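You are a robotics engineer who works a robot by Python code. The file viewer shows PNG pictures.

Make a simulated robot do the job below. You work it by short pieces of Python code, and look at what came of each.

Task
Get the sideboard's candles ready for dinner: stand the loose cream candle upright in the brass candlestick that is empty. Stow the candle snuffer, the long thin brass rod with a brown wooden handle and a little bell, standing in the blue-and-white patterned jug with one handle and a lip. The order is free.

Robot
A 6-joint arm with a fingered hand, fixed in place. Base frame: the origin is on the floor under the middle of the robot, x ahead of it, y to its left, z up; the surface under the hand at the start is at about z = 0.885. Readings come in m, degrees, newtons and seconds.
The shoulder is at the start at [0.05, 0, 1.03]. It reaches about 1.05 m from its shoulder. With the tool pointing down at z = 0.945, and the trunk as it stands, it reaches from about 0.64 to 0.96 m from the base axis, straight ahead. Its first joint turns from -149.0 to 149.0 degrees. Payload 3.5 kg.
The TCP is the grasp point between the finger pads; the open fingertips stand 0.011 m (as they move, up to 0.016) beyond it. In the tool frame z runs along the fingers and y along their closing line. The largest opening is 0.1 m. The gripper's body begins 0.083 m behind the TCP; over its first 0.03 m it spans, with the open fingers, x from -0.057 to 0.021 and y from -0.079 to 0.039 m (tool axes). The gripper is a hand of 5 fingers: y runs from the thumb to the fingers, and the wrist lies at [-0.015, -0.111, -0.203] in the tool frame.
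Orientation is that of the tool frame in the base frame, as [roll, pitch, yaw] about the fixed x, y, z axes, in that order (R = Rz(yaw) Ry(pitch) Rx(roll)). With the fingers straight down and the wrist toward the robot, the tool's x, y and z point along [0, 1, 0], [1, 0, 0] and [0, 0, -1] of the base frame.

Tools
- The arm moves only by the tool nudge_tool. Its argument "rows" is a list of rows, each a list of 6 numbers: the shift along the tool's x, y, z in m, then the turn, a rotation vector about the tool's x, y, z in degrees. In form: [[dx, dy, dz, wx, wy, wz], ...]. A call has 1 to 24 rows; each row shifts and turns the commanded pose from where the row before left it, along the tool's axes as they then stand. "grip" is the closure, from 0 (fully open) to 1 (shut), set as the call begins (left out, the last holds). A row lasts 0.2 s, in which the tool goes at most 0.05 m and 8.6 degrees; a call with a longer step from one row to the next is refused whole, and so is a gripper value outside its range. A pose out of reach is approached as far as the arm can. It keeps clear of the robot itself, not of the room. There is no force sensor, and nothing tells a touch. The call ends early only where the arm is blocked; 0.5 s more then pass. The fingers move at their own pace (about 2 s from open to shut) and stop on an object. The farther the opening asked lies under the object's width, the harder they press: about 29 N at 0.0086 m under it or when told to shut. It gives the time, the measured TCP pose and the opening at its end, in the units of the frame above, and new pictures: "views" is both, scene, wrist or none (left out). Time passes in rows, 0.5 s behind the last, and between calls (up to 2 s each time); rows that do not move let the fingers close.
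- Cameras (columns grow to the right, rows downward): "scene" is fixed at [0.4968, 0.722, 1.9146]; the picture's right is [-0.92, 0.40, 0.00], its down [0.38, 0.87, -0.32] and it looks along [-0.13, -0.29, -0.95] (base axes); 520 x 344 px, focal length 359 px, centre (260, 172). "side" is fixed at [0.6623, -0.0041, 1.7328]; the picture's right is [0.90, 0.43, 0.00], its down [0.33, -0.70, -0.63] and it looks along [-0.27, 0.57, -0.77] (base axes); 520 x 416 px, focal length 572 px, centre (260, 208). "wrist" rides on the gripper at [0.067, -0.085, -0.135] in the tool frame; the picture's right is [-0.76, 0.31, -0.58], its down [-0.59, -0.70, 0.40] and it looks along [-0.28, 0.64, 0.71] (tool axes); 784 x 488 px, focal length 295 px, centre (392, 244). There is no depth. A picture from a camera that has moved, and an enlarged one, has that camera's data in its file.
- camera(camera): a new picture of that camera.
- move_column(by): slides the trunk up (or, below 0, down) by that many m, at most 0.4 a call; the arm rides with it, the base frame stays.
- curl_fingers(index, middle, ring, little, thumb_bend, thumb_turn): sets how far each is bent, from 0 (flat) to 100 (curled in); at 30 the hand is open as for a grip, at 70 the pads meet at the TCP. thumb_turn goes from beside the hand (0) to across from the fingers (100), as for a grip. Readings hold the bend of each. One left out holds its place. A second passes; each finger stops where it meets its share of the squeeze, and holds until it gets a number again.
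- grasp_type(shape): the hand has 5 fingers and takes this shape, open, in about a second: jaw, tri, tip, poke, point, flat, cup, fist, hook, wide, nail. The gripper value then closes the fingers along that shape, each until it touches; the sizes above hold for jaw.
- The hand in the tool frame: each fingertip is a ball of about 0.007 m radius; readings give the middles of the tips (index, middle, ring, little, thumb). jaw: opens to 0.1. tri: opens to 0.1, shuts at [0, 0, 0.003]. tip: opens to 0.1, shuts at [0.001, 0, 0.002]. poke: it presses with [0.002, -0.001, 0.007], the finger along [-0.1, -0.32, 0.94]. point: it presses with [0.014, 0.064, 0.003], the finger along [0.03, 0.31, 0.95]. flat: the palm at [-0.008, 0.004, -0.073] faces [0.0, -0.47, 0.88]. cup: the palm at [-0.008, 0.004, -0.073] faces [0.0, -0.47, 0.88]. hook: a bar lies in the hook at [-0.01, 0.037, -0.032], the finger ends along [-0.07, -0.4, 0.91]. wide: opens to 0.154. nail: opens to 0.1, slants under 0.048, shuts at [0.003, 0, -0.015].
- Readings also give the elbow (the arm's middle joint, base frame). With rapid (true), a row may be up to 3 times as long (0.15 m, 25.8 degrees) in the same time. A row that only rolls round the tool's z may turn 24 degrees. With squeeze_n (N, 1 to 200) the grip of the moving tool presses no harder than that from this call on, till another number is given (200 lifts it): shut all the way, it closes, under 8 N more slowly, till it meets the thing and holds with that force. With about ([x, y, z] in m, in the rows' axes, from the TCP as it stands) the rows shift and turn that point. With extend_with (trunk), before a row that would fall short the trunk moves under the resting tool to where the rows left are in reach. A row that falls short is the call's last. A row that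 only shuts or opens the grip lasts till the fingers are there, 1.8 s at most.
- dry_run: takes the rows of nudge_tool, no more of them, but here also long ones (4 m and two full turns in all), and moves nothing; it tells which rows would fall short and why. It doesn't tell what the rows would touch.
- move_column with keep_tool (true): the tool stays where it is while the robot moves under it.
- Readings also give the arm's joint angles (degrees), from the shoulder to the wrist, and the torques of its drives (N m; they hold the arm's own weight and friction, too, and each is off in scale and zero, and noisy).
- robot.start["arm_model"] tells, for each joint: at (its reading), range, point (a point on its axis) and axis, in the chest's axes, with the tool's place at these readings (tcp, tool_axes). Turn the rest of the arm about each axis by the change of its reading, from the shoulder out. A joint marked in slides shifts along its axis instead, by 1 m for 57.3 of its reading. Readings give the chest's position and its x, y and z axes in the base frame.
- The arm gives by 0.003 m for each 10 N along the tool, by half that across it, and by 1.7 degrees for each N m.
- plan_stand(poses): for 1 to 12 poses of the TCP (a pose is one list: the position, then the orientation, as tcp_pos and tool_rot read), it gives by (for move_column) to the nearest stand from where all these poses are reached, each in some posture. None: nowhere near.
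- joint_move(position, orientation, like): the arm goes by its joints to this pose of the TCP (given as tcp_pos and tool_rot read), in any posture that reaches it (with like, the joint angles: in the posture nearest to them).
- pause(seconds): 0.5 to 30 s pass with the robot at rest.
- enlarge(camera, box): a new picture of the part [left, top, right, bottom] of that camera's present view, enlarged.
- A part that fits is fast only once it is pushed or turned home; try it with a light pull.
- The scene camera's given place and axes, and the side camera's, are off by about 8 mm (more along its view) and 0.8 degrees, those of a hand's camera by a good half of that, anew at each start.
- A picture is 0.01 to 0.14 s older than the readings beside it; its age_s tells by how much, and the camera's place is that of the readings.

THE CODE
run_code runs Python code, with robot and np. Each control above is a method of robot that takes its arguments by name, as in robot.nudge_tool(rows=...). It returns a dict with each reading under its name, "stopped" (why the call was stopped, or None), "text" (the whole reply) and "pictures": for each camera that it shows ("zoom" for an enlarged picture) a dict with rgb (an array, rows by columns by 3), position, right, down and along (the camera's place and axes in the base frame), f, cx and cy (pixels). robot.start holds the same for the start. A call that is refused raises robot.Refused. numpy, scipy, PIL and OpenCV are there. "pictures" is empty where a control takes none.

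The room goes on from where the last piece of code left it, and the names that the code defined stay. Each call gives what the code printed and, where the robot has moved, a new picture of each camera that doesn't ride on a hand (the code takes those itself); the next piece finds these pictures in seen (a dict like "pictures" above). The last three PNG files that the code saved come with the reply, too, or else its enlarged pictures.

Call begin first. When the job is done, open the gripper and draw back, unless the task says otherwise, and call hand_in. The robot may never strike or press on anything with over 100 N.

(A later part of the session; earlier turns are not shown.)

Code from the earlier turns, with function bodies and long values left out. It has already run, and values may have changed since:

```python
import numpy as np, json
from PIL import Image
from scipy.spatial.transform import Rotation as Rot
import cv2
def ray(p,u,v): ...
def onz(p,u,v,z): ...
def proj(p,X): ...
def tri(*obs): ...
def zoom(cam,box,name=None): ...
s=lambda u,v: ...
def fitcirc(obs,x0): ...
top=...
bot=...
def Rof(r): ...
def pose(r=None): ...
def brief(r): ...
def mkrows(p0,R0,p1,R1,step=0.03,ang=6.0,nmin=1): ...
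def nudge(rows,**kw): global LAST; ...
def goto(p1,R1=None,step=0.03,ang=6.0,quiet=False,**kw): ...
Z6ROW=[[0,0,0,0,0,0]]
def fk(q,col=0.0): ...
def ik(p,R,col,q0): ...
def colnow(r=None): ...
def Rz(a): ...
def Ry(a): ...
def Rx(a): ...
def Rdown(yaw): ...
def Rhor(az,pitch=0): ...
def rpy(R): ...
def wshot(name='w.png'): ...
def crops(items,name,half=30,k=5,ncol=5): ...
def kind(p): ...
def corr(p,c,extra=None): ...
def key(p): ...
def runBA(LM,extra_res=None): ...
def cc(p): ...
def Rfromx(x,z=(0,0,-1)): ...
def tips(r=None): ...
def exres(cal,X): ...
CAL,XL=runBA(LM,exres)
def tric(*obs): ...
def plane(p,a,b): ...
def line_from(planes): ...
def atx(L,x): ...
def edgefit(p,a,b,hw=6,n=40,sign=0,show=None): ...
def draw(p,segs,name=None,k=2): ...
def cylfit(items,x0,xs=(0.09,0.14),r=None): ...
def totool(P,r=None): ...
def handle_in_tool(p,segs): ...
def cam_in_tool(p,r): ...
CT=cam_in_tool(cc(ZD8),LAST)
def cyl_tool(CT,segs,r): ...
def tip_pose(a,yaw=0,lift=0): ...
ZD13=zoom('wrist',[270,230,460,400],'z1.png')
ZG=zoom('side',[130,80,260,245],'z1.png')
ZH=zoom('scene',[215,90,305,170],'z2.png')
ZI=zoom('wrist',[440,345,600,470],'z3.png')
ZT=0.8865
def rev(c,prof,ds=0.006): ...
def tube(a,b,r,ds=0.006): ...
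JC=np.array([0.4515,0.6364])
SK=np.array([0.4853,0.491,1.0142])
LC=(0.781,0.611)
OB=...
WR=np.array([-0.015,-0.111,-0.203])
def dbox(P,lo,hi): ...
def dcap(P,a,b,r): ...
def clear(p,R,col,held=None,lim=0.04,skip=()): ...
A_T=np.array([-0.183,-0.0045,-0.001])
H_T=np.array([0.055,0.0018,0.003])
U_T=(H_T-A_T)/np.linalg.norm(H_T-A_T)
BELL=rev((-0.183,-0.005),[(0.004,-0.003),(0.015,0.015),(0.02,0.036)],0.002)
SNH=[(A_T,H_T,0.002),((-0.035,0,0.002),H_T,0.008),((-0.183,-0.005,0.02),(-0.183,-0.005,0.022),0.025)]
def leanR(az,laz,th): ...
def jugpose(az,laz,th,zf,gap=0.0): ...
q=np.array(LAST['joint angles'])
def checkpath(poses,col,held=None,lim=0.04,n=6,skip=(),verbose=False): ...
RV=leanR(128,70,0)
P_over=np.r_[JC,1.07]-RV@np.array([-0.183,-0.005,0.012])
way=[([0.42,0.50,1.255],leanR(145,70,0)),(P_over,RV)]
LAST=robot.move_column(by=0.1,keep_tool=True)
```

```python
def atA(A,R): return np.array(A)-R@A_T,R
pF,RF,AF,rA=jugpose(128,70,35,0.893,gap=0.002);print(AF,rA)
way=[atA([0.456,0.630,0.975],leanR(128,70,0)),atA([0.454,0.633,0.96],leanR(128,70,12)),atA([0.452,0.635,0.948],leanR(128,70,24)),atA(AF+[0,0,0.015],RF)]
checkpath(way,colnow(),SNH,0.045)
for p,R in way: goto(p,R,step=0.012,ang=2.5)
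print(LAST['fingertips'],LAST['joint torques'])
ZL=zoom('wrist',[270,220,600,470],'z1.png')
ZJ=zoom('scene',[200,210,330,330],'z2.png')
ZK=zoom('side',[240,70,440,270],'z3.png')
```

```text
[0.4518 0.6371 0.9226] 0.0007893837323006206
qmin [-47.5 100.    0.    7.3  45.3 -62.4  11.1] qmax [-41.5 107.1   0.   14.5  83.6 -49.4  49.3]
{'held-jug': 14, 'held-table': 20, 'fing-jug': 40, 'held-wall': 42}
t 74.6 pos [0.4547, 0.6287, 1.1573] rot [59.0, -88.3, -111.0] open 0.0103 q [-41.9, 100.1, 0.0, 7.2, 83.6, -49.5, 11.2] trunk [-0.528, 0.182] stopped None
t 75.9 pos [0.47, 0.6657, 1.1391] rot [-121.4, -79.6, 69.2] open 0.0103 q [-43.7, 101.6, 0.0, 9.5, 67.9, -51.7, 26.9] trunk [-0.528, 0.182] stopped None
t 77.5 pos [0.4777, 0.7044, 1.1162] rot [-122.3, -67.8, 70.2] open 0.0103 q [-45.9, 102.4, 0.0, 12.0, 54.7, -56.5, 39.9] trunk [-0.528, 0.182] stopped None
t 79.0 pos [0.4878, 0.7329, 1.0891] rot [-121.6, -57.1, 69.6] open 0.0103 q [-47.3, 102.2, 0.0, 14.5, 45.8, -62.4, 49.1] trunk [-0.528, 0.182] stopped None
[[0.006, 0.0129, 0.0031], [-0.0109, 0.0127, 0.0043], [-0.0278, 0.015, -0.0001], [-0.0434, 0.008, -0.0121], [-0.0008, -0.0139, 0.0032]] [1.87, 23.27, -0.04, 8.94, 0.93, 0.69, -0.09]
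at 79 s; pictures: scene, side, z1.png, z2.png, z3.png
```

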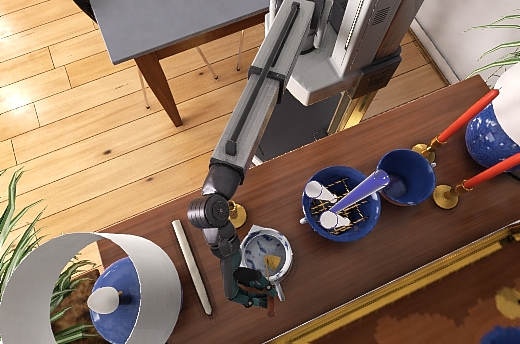

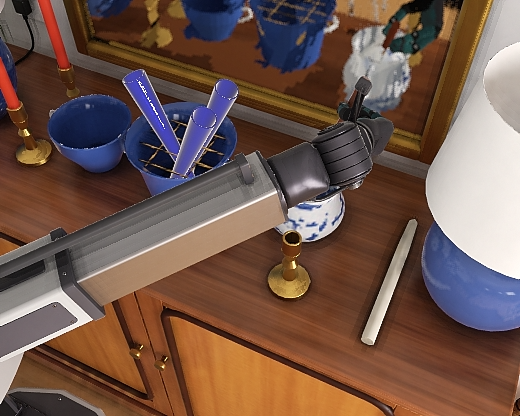

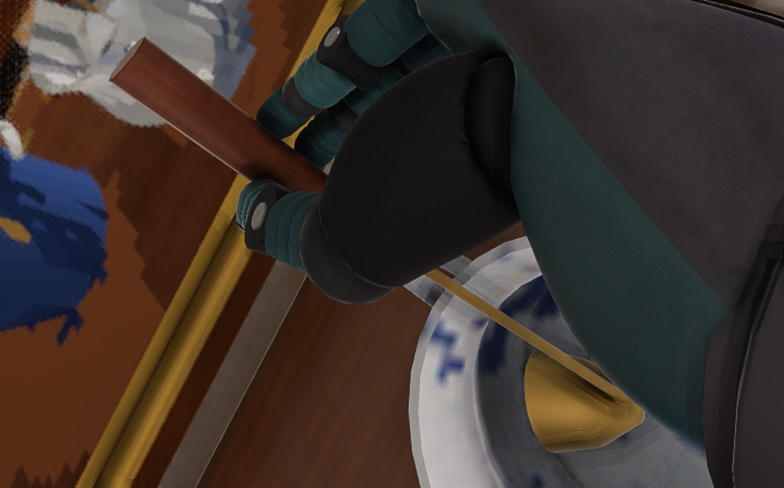

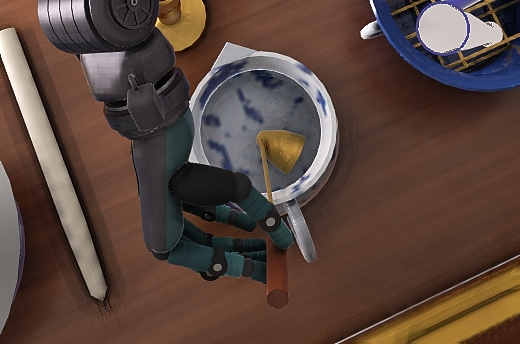

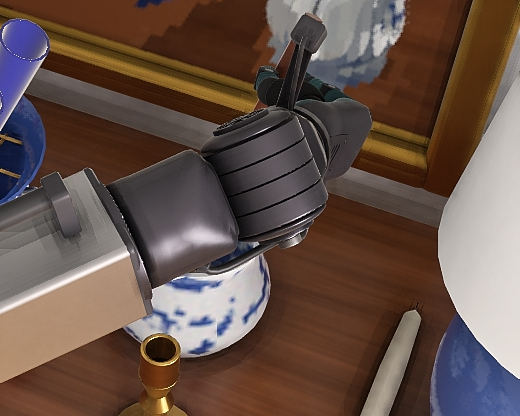

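```python
def shift_base(d,**kw):
    p,R=pose();return nudge([[*map(float,R.T@np.array(d,float)),0,0,0]],**kw)
def goldmask(p,box):
    im=p['rgb'].astype(int);m=(im[...,0]-im[...,2]>45)&(im[...,1]-im[...,2]>25)
    mm=np.zeros_like(m);mm[box[1]:box[3],box[0]:box[2]]=m[box[1]:box[3],box[0]:box[2]];return mm
def bellpos(p):
    m=goldmask(p,(500,370,600,470));ys,xs=np.nonzero(m);return np.array([xs.mean(),ys.mean(),len(xs)])
b0=bellpos(ZL);print(b0)
for i in range(7):
    r=shift_base([0,0,-0.003]);Z=zoom('wrist',[270,220,600,470],'z1.png');b=bellpos(Z)
    print(r['tcp_pos'],(b-b0).round(1),r['joint torques'])
    if np.abs(b-b0)[:2].max()>1.2: break
ZJ=zoom('scene',[200,210,330,330],'z2.png')
```

```text
[ 561.8098  406.6218 4775.    ]
[0.4887, 0.7329, 1.0858] [  1.1  -0.  -44. ] [1.43, 23.51, -0.02, 8.52, 0.88, 0.75, -0.16]
[0.4886, 0.7351, 1.0821] [  0.3  -0.  -55. ] [1.06, 23.48, -0.04, 8.32, 0.87, 0.73, -0.15]
[0.4885, 0.7333, 1.0801] [  0.1   0.2 -74. ] [1.48, 23.38, -0.07, 8.41, 0.95, 0.63, -0.18]
[0.4888, 0.7341, 1.0757] [  3.4   4.2 151. ] [0.85, 23.19, -0.04, 8.61, 0.81, 0.77, -0.1]
at 81 s; pictures: scene, side, z1.png, z2.png
```

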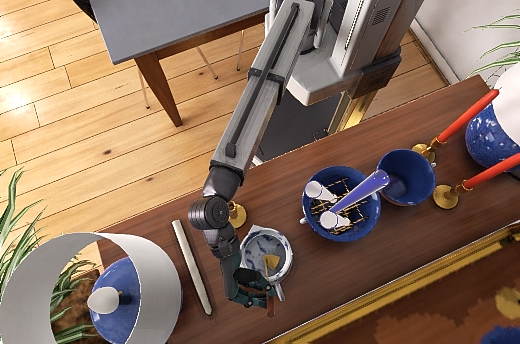

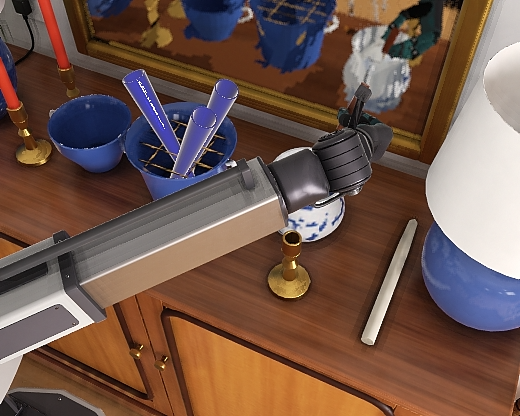

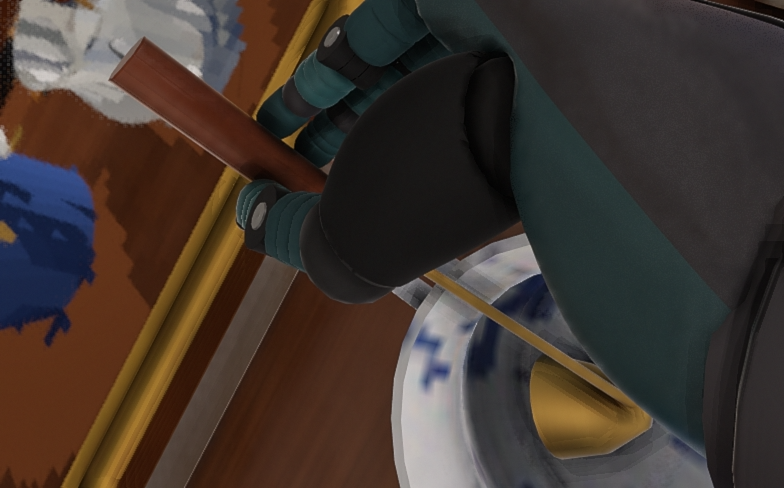

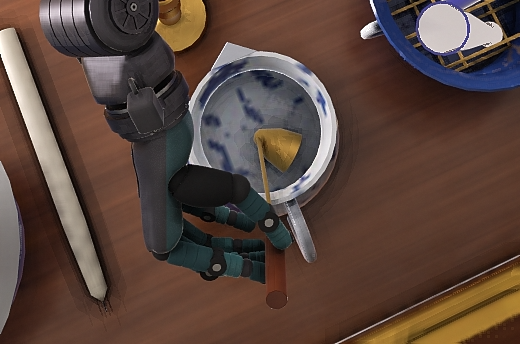

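```python
e=np.array([np.cos(np.radians(70)),np.sin(np.radians(70)),0])
r=shift_base(e*0.004+[0,0,-0.002])
Z=zoom('wrist',[270,220,600,470],'z0.png');print(bellpos(Z)-b0)
r=nudge(Z6ROW*4,grip=0.80);print(r['opening'],r['fingertips'])
Z=zoom('wrist',[270,220,600,470],'z1.png')
ZJ=zoom('scene',[200,210,330,330],'z2.png')
```

```text
[  7.8481  12.1023 -42.    ]
0.0228 [[0.0067, 0.0173, 0.0037], [-0.0109, 0.017, 0.0036], [-0.0277, 0.0175, 0.0001], [-0.043, 0.0188, -0.0123], [0.0004, -0.0174, 0.0013]]
at 83 s; pictures: scene, side, z0.png, z1.png, z2.png
```

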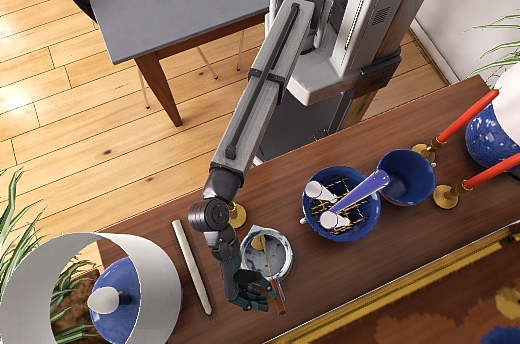

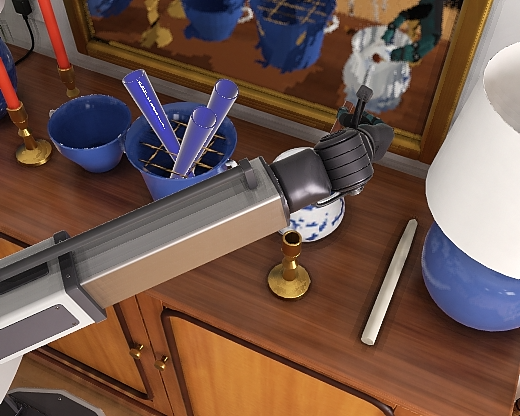

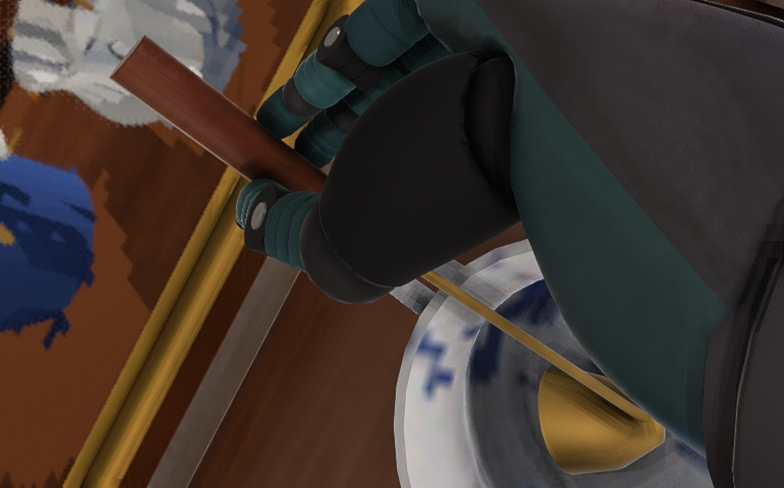

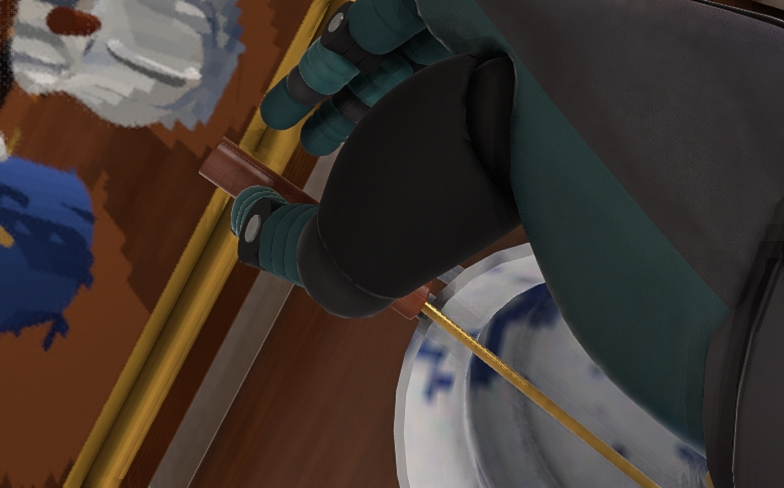

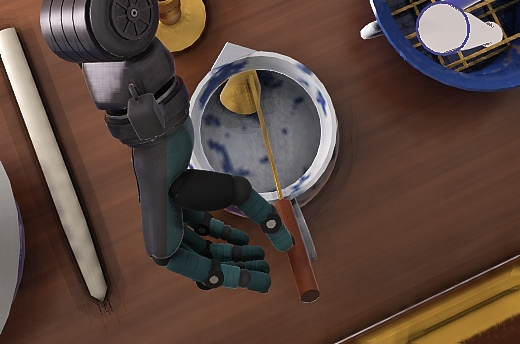

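```python
p,R=pose()
way=[(p-R[:,2]*0.03+[0,0,0.01],R),(p-R[:,2]*0.05+[-0.01,-0.02,0.09],R)]
checkpath(way,colnow(),None,0.045)
for p_,R_ in way: goto(p_,R_,step=0.01)
W9=wshot('w0.png')
way=[([0.46,0.52,1.22],leanR(128,70,35)),([0.42,0.47,1.22],Rhor(100,60))]
checkpath(way,colnow(),None,0.045)
for p_,R_ in way: goto(p_,R_,step=0.025,ang=5)
W10=wshot('w1.png')
ZJ=zoom('scene',[200,210,330,330],'z2.png')
ZK=zoom('side',[240,90,400,260],'z3.png')
```

```text
qmin [-47.2 101.1   0.   14.5  45.8 -70.2  47.5] qmax [-43.1 109.2   0.   14.8  46.7 -61.8  51.4]
{'fing-jug': 31, 'palm-shade': 23, 'wrist-shade': 34, 'arm-shade': 44, 'fing-shade': 45}
t 84.6 pos [0.5117, 0.7167, 1.0939] rot [-121.9, -57.0, 69.9] open 0.022 q [-45.1, 102.5, 0.0, 14.6, 46.9, -64.1, 47.6] trunk [-0.528, 0.182] stopped None
t 86.9 pos [0.5106, 0.6818, 1.1762] rot [-121.9, -57.0, 69.9] open 0.022 q [-43.1, 109.3, 0.0, 14.7, 45.9, -70.2, 51.5] trunk [-0.528, 0.182] stopped None
qmin [-50.3 110.4   0.    4.9  -4.9 -83.1  49.1] qmax [-34.6 129.2   0.   13.5  48.8 -71.8  52.2]
{'palm-shade': 38}
t 89.0 pos [0.4597, 0.5196, 1.2213] rot [-121.9, -57.0, 69.9] open 0.022 q [-34.4, 117.4, 0.0, 8.2, 49.2, -81.5, 52.1] trunk [-0.528, 0.182] stopped None
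t 91.4 pos [0.4213, 0.4709, 1.2198] rot [-179.7, -29.6, 99.9] open 0.022 q [-50.0, 129.1, 0.0, 5.1, -4.7, -83.5, 48.8] trunk [-0.528, 0.182] stopped None
at 91 s; pictures: scene, side, w1.png, z2.png, z3.png
```

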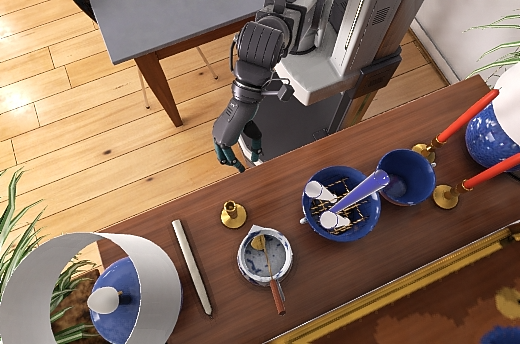

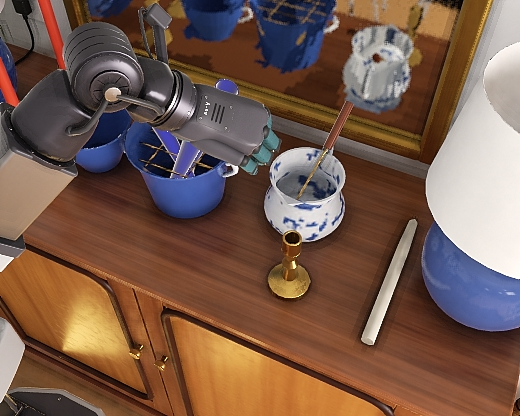

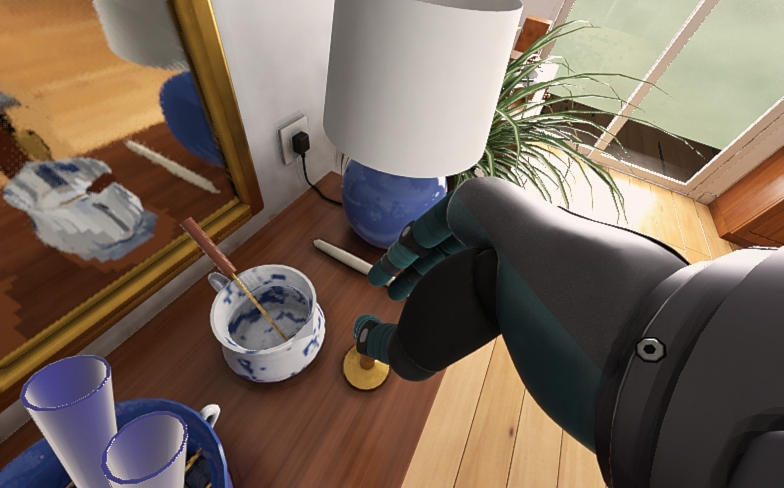

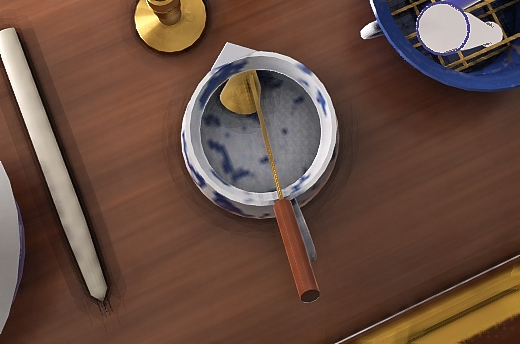

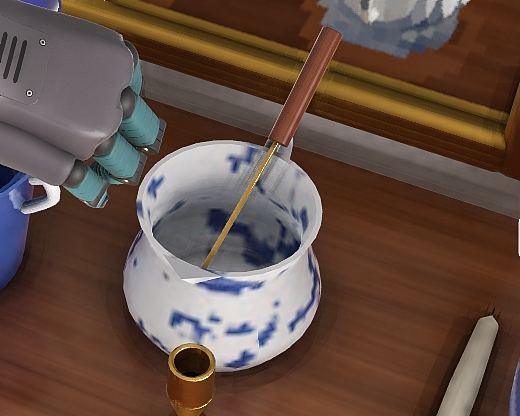

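```python
he=tric((ZJ,310,296),(ZK,331,32),(W10,187,223));ju=tric((ZJ,282,202),(ZK,277,141),(W10,232,274));print(he,ju)
L=line_from([plane(ZJ,(310,296),(261,112)),plane(ZK,(331,32),(205,266)),plane(W10,(187,223),(286,339))])
d=L[1]*np.sign(L[1][2]);print(d,np.degrees(np.arccos(d[2])),L[2],'bell end',he[0]-d*0.238)
ZM=zoom('wrist',[160,200,350,395],'z1.png')
ZN=zoom('scene',[235,220,300,285],'z2.png')
```

```text
(array([0.4716, 0.7741, 1.0615]), [0.0008, 0.0015, 0.0021]) (array([0.4612, 0.7018, 1.012 ]), [0.0007, 0.001, 0.0008])
[0.1432 0.8045 0.5764] 54.79995965446724 [-0.0053  0.0023  0.0031] bell end [0.4375 0.5826 0.9243]
at 91 s; pictures: z1.png, z2.png
```

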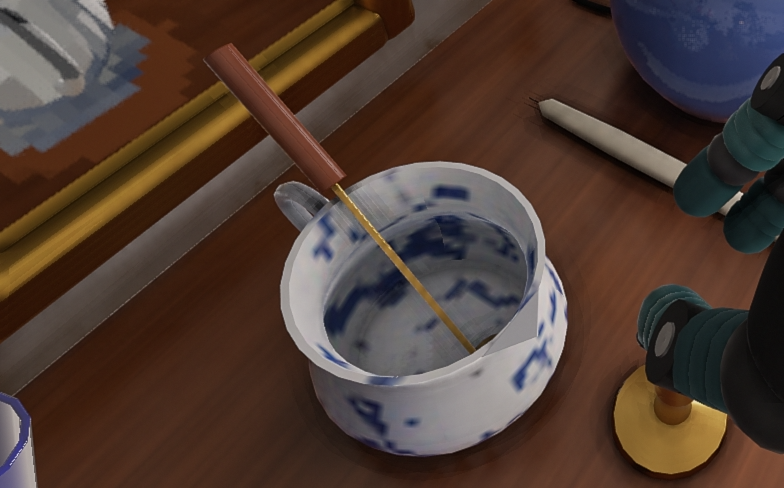

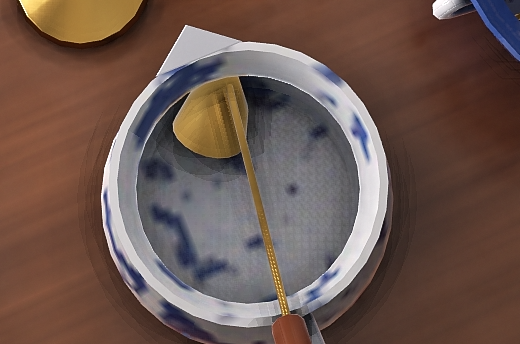

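```python
he=tric((ZJ,310,296),(ZK,331,32),(ZM,220,53))[0];ju=tric((ZJ,282,202),(ZK,277,141),(ZM,334,183))[0];print(he,ju,np.linalg.norm(he-ju))
dH=(he-ju)/np.linalg.norm(he-ju);print(dH,np.degrees(np.arccos(dH[2])))
Ae=he-dH*0.238;print(Ae,proj(cc(ZN),Ae))
dn=np.array([0,0,-1.]);dn=dn-dH*(dn@dH);dn/=np.linalg.norm(dn);sd=np.cross(dn,dH)
def bell_pts(A,d,m):
    s_=np.cross(m,d);a=np.linspace(0,2*np.pi,24)
    return np.vstack([A+m*h+r*(np.cos(a)[:,None]*d+np.sin(a)[:,None]*s_) for h,r in ((0.037,0.02),(0.016,0.015),(-0.002,0.004))])
def dots(p,Ps,name=None,k=1):
    im=cv2.resize(p['rgb'],None,fx=k,fy=k,interpolation=cv2.INTER_CUBIC)
    for P in proj(cc(p),np.array(Ps)): cv2.circle(im,(int(round((P[0]+.5)*k-.5)),int(round((P[1]+.5)*k-.5))),1,(0,255,0),-1)
    if name: Image.fromarray(im).save(name)
    return im
ims=[]
for a in (20,35,50):
    m=dn*np.cos(np.radians(a))+sd*np.sin(np.radians(a));B=bell_pts(Ae,dH,m);print(a,m,B[:,2].min());ims.append(dots(ZN,B,k=2)[:500,250:650])
Image.fromarray(np.hstack(ims)).save('c.png')
q=np.array(LAST['joint angles'])
for phi in (15,25,35,45):
    z=dn*np.cos(np.radians(phi))-sd*np.sin(np.radians(phi));R=Rfromx(dH,z);p=he-dH*0.037-z*0.0035
    print(phi,p,ik(p,R,0,q).round(0),clear(p,R,0,None,0.05))
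```

```text
[0.4719 0.7739 1.0633] [0.4614 0.7018 1.0128] 0.08865049351244474
[0.1184 0.8133 0.5697] 55.27398346507683
[0.4437 0.5803 0.9277] [215.5677  87.5631]
20 [ 0.4156  0.4804 -0.7723] 0.8864571482713929
35 [ 0.6348  0.3791 -0.6732] 0.8880246224244408
50 [ 0.8108  0.2519 -0.5283] 0.8913181715311295
15 [0.4681 0.7418 1.045 ] [-61. 105.   0.  14. -10. -66.  77.] ['fing-jug 8', 'thumb-jug 47', 'wrist-fluteA 42', 'arm-fluteA 4', 'wrist-fluteB 39', 'arm-fluteB 35']
25 [0.4687 0.7418 1.0448] [-57. 105.   0.  15.   2. -69.  69.] ['fing-jug 7', 'thumb-jug 50', 'arm-fluteA 26']
35 [0.4693 0.7419 1.0446] [-55. 105.   0.  16.  14. -73.  63.] ['fing-jug 6', 'arm-fluteA 47', 'fing-wall 46']
45 [0.4698 0.7421 1.0443] [-52. 104.   0.  17.  24. -78.  58.] ['fing-jug 5', 'palm-jug 47', 'fing-wall 42']
at 91 s; pictures: c.png
```

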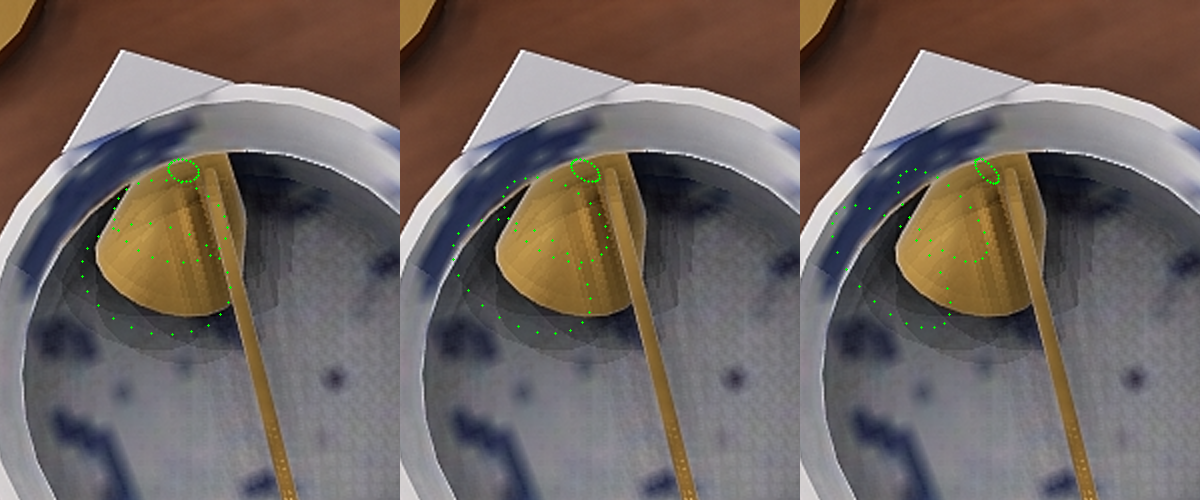

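```python
phi=35
z=dn*np.cos(np.radians(phi))-sd*np.sin(np.radians(phi));RG2=Rfromx(dH,z);PG2=he-dH*0.037-z*0.0035
OB['snuf']=tube(ju,he,0.008,0.004)
way=[([0.47,0.60,1.21],RG2),(PG2-z*0.10+[0,0,0.02],RG2),(PG2-z*0.04,RG2)]
checkpath(way,colnow(),None,0.05)
r=nudge(Z6ROW,grip=0.6)
for p_,R_ in way: goto(p_,R_,step=0.02,ang=4)
ZD14=zoom('wrist',[270,230,460,400],'z1.png')
ZJ2=zoom('scene',[200,210,330,330],'z2.png')
```

```text
qmin [-52.3 106.9   0.    6.5  -1.3 -89.4  50.8] qmax [-46.9 127.5   0.   16.7  17.2 -75.4  61.5]
{'palm-shade': 35, 'fing-shade': 42, 'fing-jug': 25, 'fing-snuf': 36, 'thumb-snuf': 38}
t 94.3 pos [0.4713, 0.601, 1.2116] rot [-145.2, -35.1, 81.9] open 0.0409 q [-46.7, 120.2, 0.0, 13.6, 17.5, -89.1, 60.3] trunk [-0.528, 0.182] stopped None
t 96.2 pos [0.5192, 0.6877, 1.131] rot [-145.0, -34.6, 81.4] open 0.0409 q [-48.8, 111.4, 0.0, 16.7, 16.3, -80.7, 59.9] trunk [-0.528, 0.182] stopped None
t 97.3 pos [0.4867, 0.721, 1.0707] rot [-144.8, -34.7, 81.6] open 0.0409 q [-52.3, 107.0, 0.0, 15.8, 15.1, -75.4, 61.6] trunk [-0.528, 0.182] stopped None
at 97 s; pictures: scene, side, z1.png, z2.png
```

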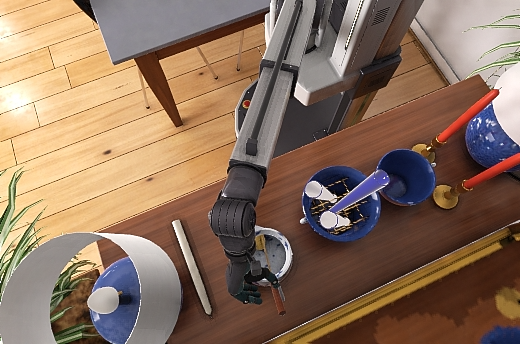

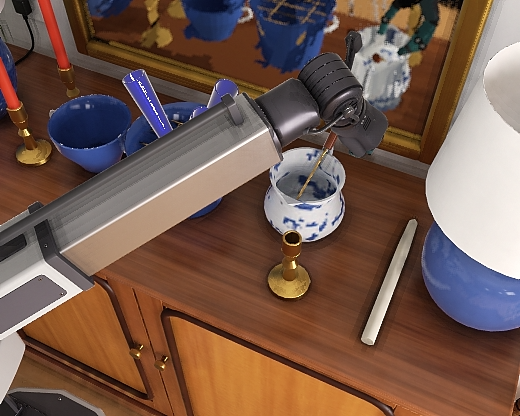

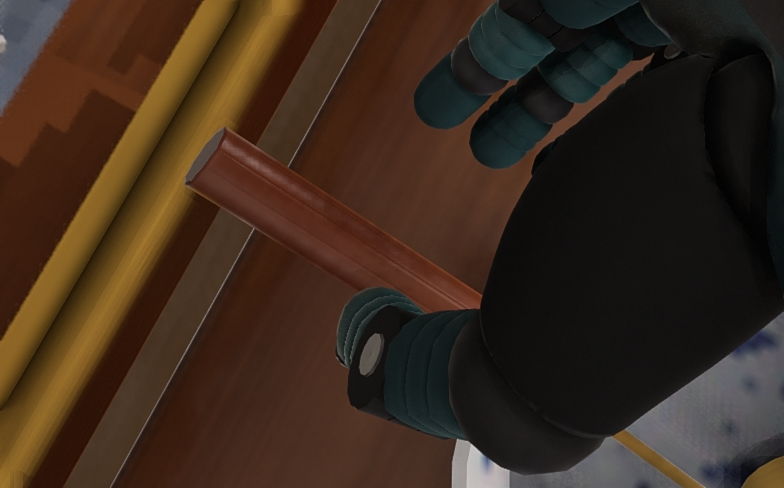

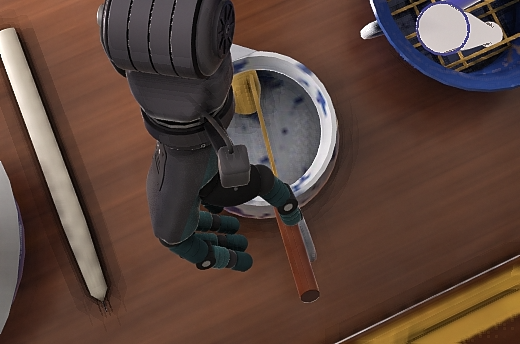

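```python
sg=[edgefit(ZD14,(235,133),(470,288),hw=4),edgefit(ZD14,(195,189),(345,285),hw=4)]
draw(ZD14,sg,'c.png')
print('width',cyl_tool(CT,sg,0.008))
mid=lambda sg:[tuple((np.array(sg[0][i])+sg[1][i])/2) for i in (0,1)]
def midplane(p,sg):
    ns=[]
    for a,b in sg:
        o,d1=ray(cc(p),*a);_,d2=ray(cc(p),*b);n=np.cross(d1,d2);ns.append(n/np.linalg.norm(n))
    n=ns[0]+ns[1]*np.sign(ns[0]@ns[1]);n/=np.linalg.norm(n);return n,n@o
sg2=[edgefit(ZJ2,(280,225),(299,290),hw=3),edgefit(ZJ2,(299,225),(318,285),hw=3)]
def line_tool(L):
    p,R=pose();P=(L[0]-p)@R;d=L[1]@R;d*=np.sign(d[0]);return P-d*P[0]/d[0],d
print('stereo',line_tool(line_from([midplane(ZD14,sg),midplane(ZJ2,sg2)])))
print('plan',totool(he),totool(ju))
print(proj(cc(ZJ2),tips()),proj(cc(ZD14),tips()))
```

```text
width (array([0.    , 0.0051, 0.0474]), array([ 0.9791, -0.0994, -0.1773]))
stereo (array([0.    , 0.0023, 0.042 ]), array([ 0.9994, -0.0258, -0.0235]))
plan [0.037  0.0017 0.0412] [-0.0516  0.0018  0.0412]
[[244.2007 265.63  ]
 [239.751  245.973 ]
 [231.961  226.5044]
 [216.7516 207.5025]
 [291.5126 217.1869]] [[435.8437  91.618 ]
 [492.808  135.4635]
 [556.6679 170.2501]
 [637.9823 184.8456]
 [372.7612 327.7347]]
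at 97 s; pictures: c.png
```

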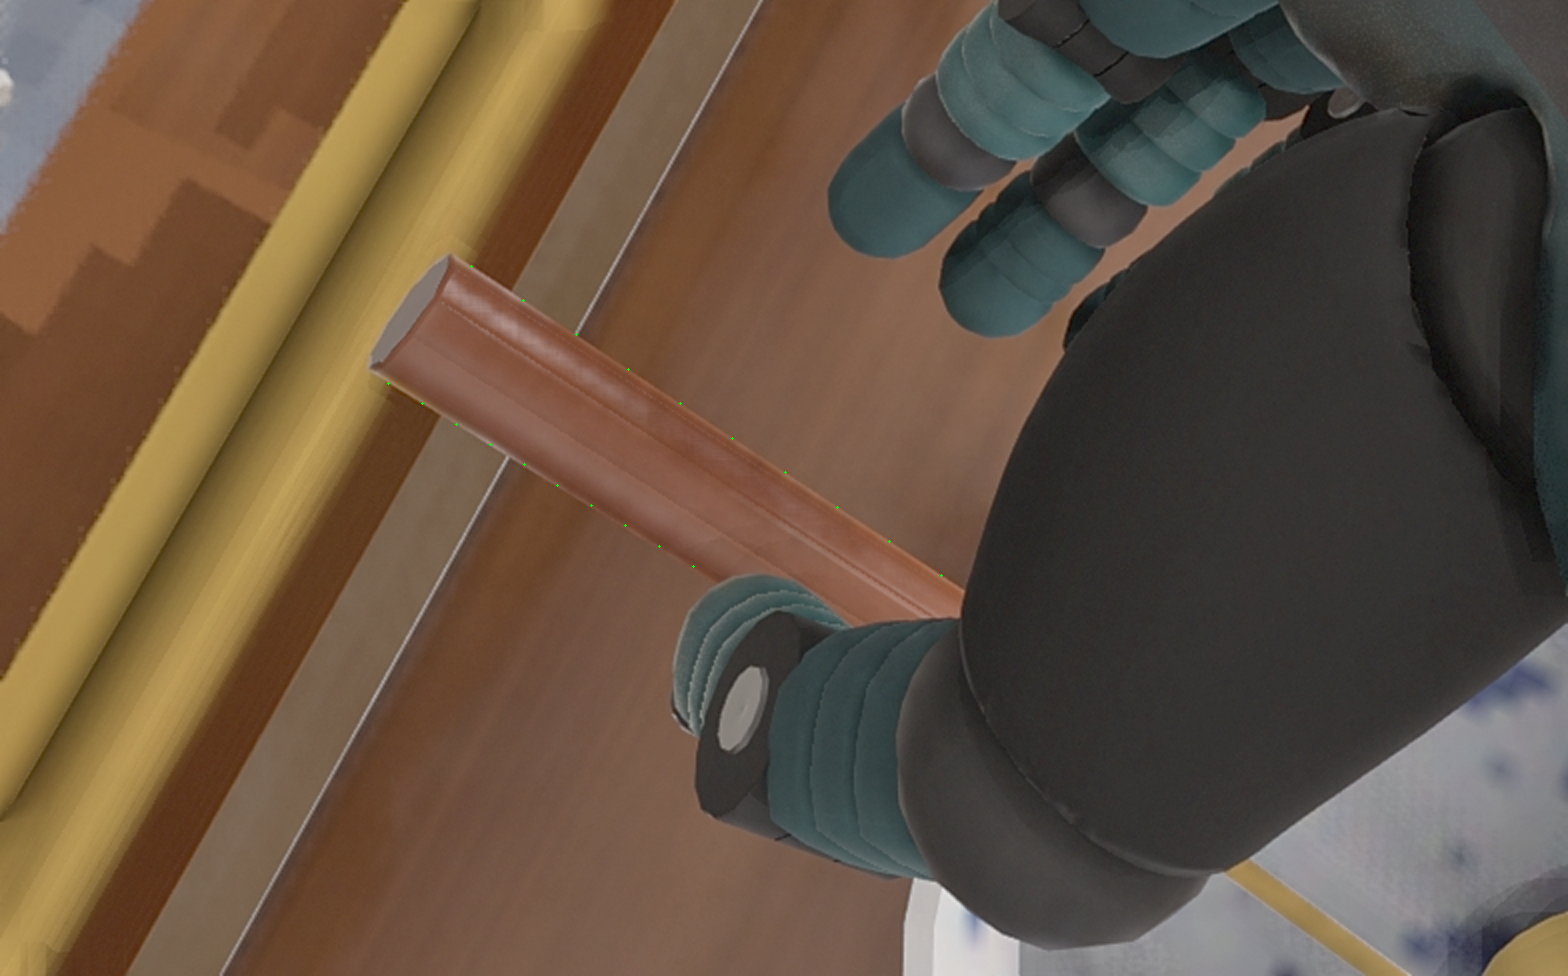

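```python
r=nudge([[0,0.0005,0.0096,0,0,0]]*4,grip=0.68);brief(r)
ZD15=zoom('wrist',[270,230,460,400],'z1.png')
ZJ3=zoom('scene',[230,255,310,325],'z2.png')
print(proj(cc(ZJ3),tips()))
```

```text
t 98.5 pos [0.4693, 0.7407, 1.0454] rot [-144.8, -34.7, 81.6] open 0.0303 q [-54.3, 105.0, 0.0, 15.8, 14.1, -73.0, 63.0] trunk [-0.528, 0.182] stopped None
[[265.8941 251.1454]
 [258.5333 221.7093]
 [241.3498 188.6794]
 [218.5723 157.829 ]
 [333.5304 183.5502]]
at 99 s; pictures: scene, side, z1.png, z2.png
```

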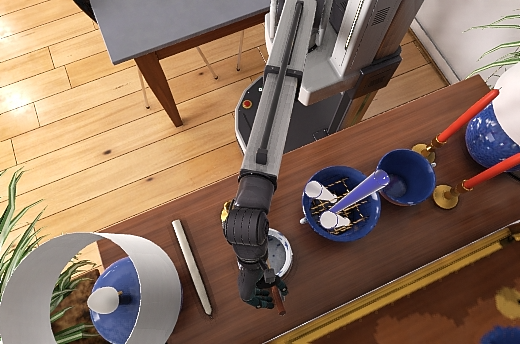

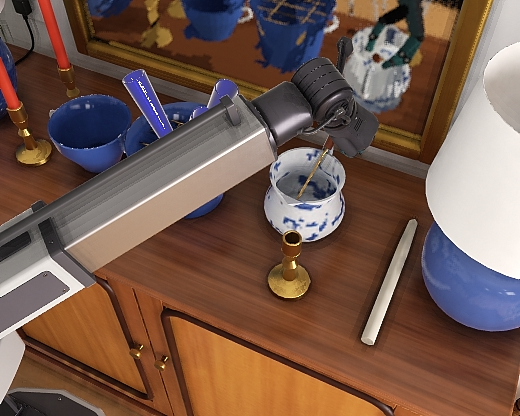

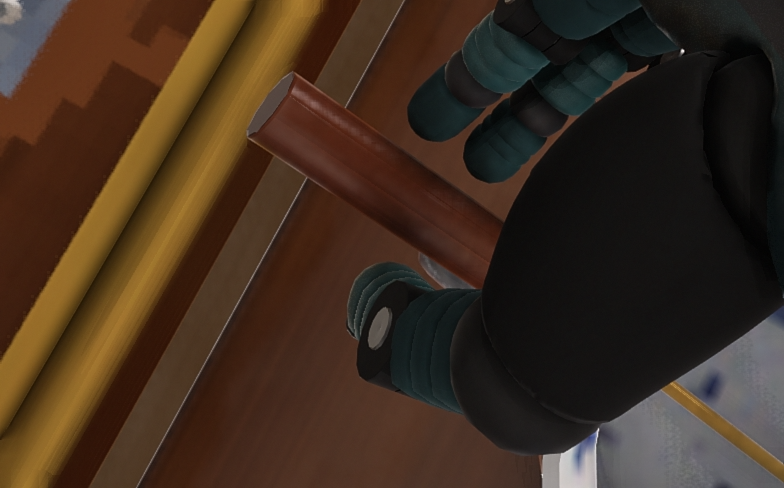

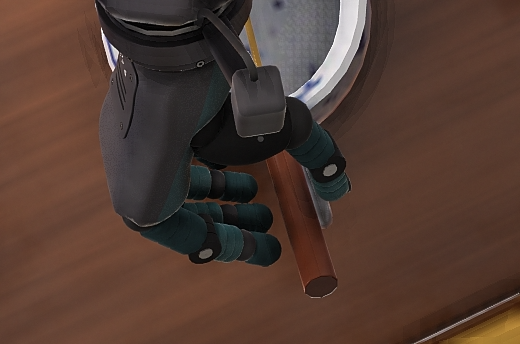

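```python
r=nudge([[0,0,0.001,0,0,0]]+Z6ROW,grip=0.78)
r=nudge(Z6ROW*4,grip=0.90);print(r['opening'],r['bend'],r['fingertips'])
LAST=robot.pause(seconds=3);print(LAST['opening'],LAST['bend'],LAST['fingertips'])
ZD16=zoom('wrist',[270,230,460,400],'z1.png')
ZL2=zoom('wrist',[270,220,600,470],'z2.png')
ZJ3=zoom('scene',[200,210,330,330],'z3.png')
```

```text
0.0106 [66.0, 66.0, 67.0, 70.0, 65.0, 100.0] [[0.0061, 0.0115, 0.0027], [-0.0105, 0.013, 0.0044], [-0.0283, 0.011, 0.0004], [-0.0425, 0.0111, -0.0122], [0.0003, -0.0128, 0.003]]
0.0096 [66.0, 66.0, 68.0, 70.0, 66.0, 100.0] [[0.0061, 0.0115, 0.0027], [-0.0111, 0.0125, 0.0039], [-0.0277, 0.011, 0.0002], [-0.0425, 0.0098, -0.0108], [-0.0008, -0.0138, 0.0031]]
at 105 s; pictures: scene, side, z1.png, z2.png, z3.png
```

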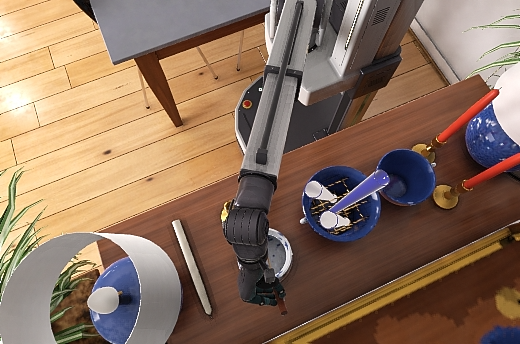

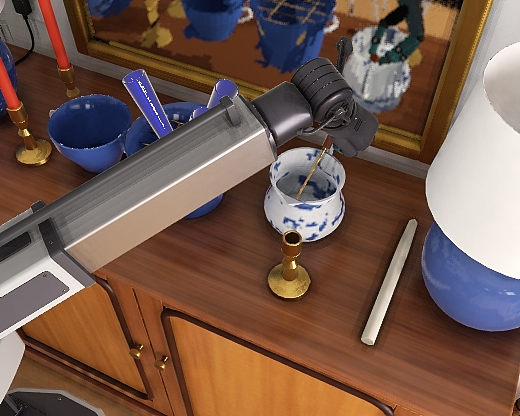

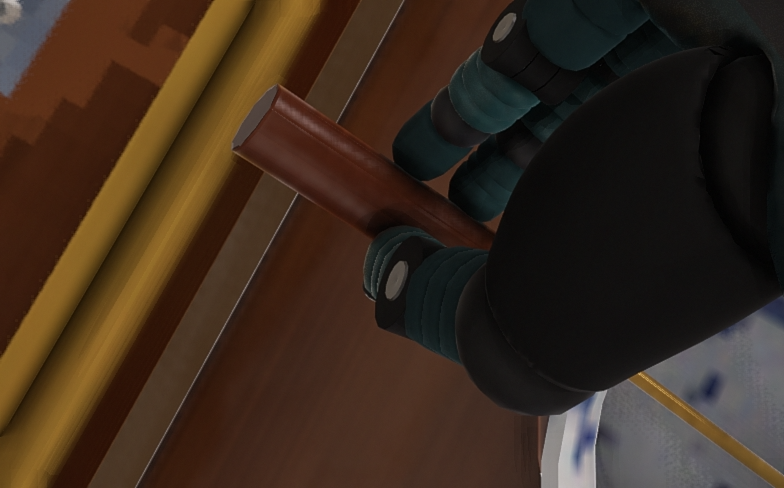

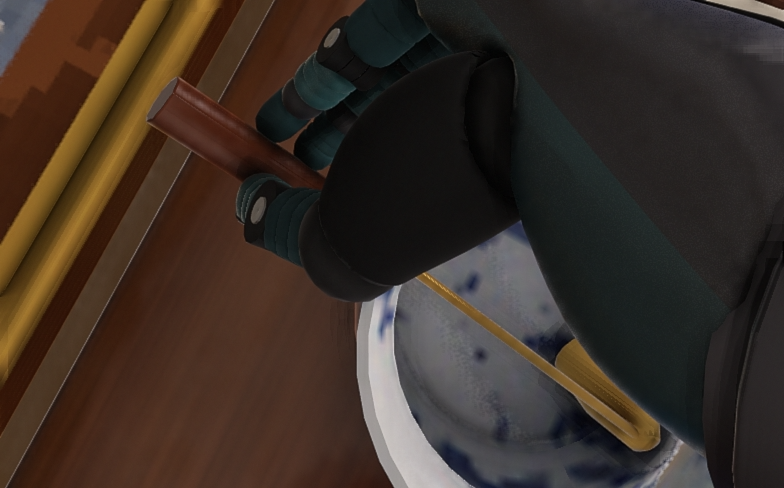

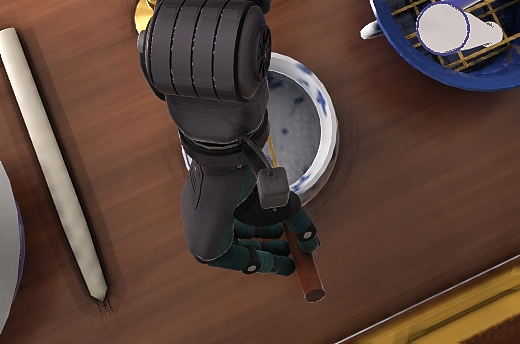

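```python
r=nudge(Z6ROW*3,grip=0.70)
ZD17=zoom('wrist',[270,230,460,400],'z1.png')
ZJ4=zoom('scene',[230,255,310,325],'z2.png')
print(proj(cc(ZJ4),tips()))
```

```text
[[267.1502 247.7763]
 [260.821  218.0179]
 [245.458  188.9201]
 [219.8782 155.0574]
 [332.5441 183.3979]]
at 107 s; pictures: scene, side, z1.png, z2.png
```

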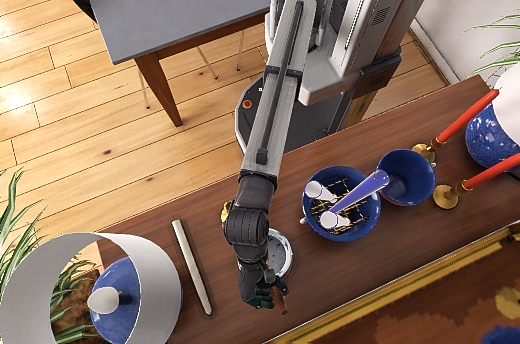

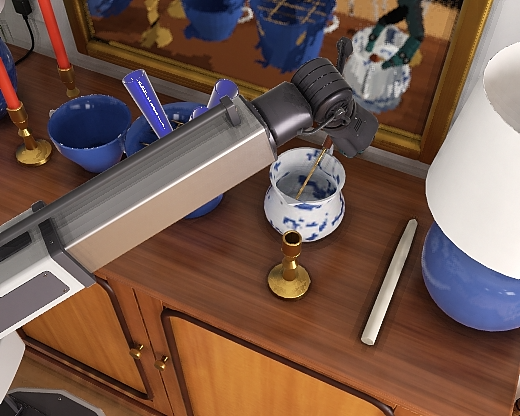

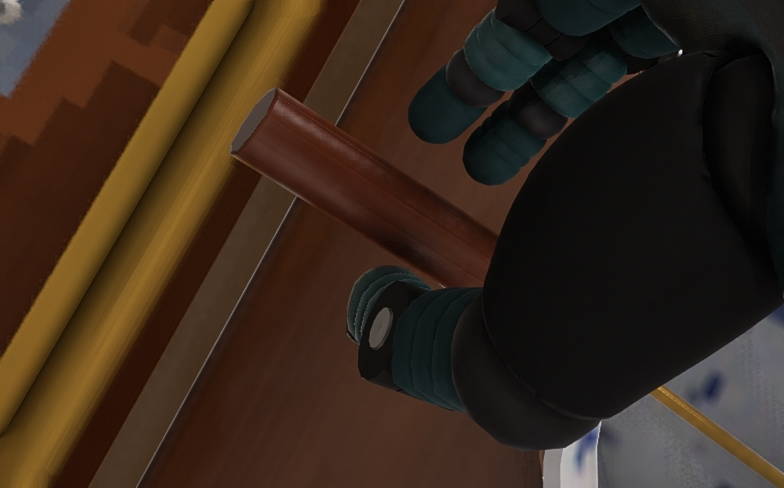

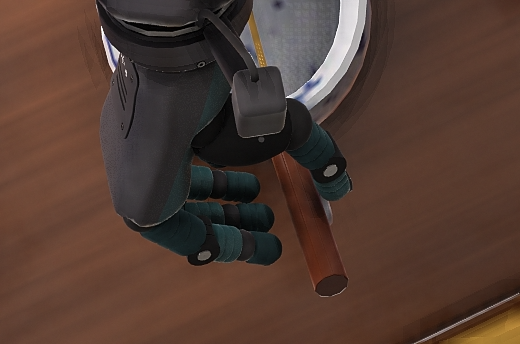

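```python
sgA=[edgefit(ZD17,(288,94),(485,228),hw=4),edgefit(ZD17,(240,159),(385,250),hw=4)]
sgB=[edgefit(ZJ4,(280,180),(312,280),hw=3),edgefit(ZJ4,(327,216),(346,275),hw=3)]
print('stereo now',line_tool(line_from([midplane(ZD17,sgA),midplane(ZJ4,sgB)])))
print('hend now',totool(tric((ZD17,255,121),(ZJ4,331,285))[0]))
Image.fromarray(np.hstack([draw(ZD17,sgA)[:688,400:1100],draw(ZJ4,sgB)[:,300:900]])).save('c.png')
print(cyl_tool(CT,sgA,0.008))
```

```text
stereo now (array([0.    , 0.0491, 0.091 ]), array([ 0.9655, -0.1538, -0.2101]))
hend now [ 0.038  -0.0005  0.0081]
(array([0.    , 0.0025, 0.0147]), array([ 0.9838, -0.113 , -0.1389]))
at 107 s; pictures: c.png
```

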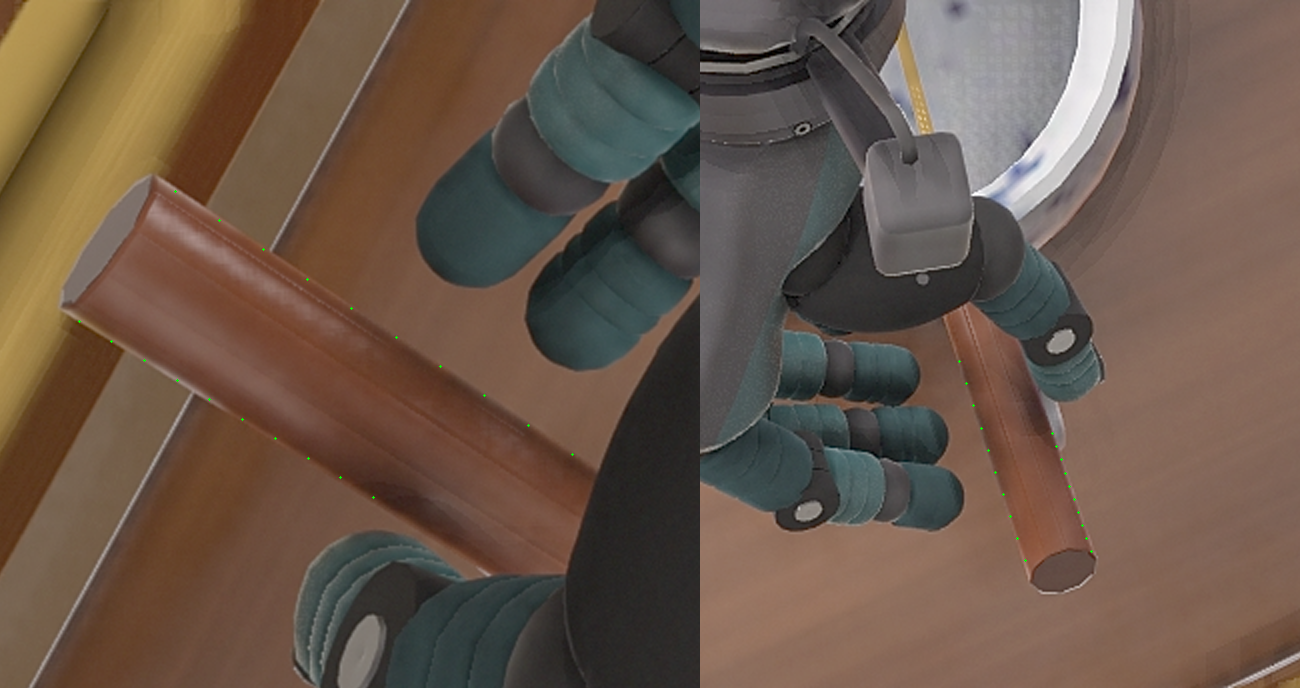

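```python
r=nudge([[0,-0.0003,0.00375,0,0,0]]*2);print(r['joint torques'])
ZD18=zoom('wrist',[270,230,460,400],'z0.png')
r=nudge(Z6ROW*2,grip=0.78)
r=nudge(Z6ROW*4,grip=0.90);print(r['opening'],r['bend'],r['fingertips'])
LAST=robot.pause(seconds=3);print(LAST['opening'],LAST['bend'],LAST['fingertips'])
ZD19=zoom('wrist',[270,230,460,400],'z1.png')
ZL2=zoom('wrist',[270,220,600,470],'z2.png')
```

```text
[1.27, 22.93, -0.04, 10.6, 0.23, 0.73, -0.16]
0.0127 [67.0, 66.0, 65.0, 70.0, 65.0, 100.0] [[0.0068, 0.0121, 0.0032], [-0.0112, 0.0127, 0.0044], [-0.0268, 0.0137, 0.0012], [-0.0418, 0.0089, -0.0121], [0.0, -0.0128, 0.0026]]
0.0102 [67.0, 66.0, 66.0, 70.0, 65.0, 100.0] [[0.0068, 0.0112, 0.0026], [-0.011, 0.0121, 0.0043], [-0.0271, 0.012, 0.0], [-0.0418, 0.0089, -0.0121], [-0.0004, -0.0146, 0.003]]
at 113 s; pictures: scene, side, z0.png, z1.png, z2.png
```

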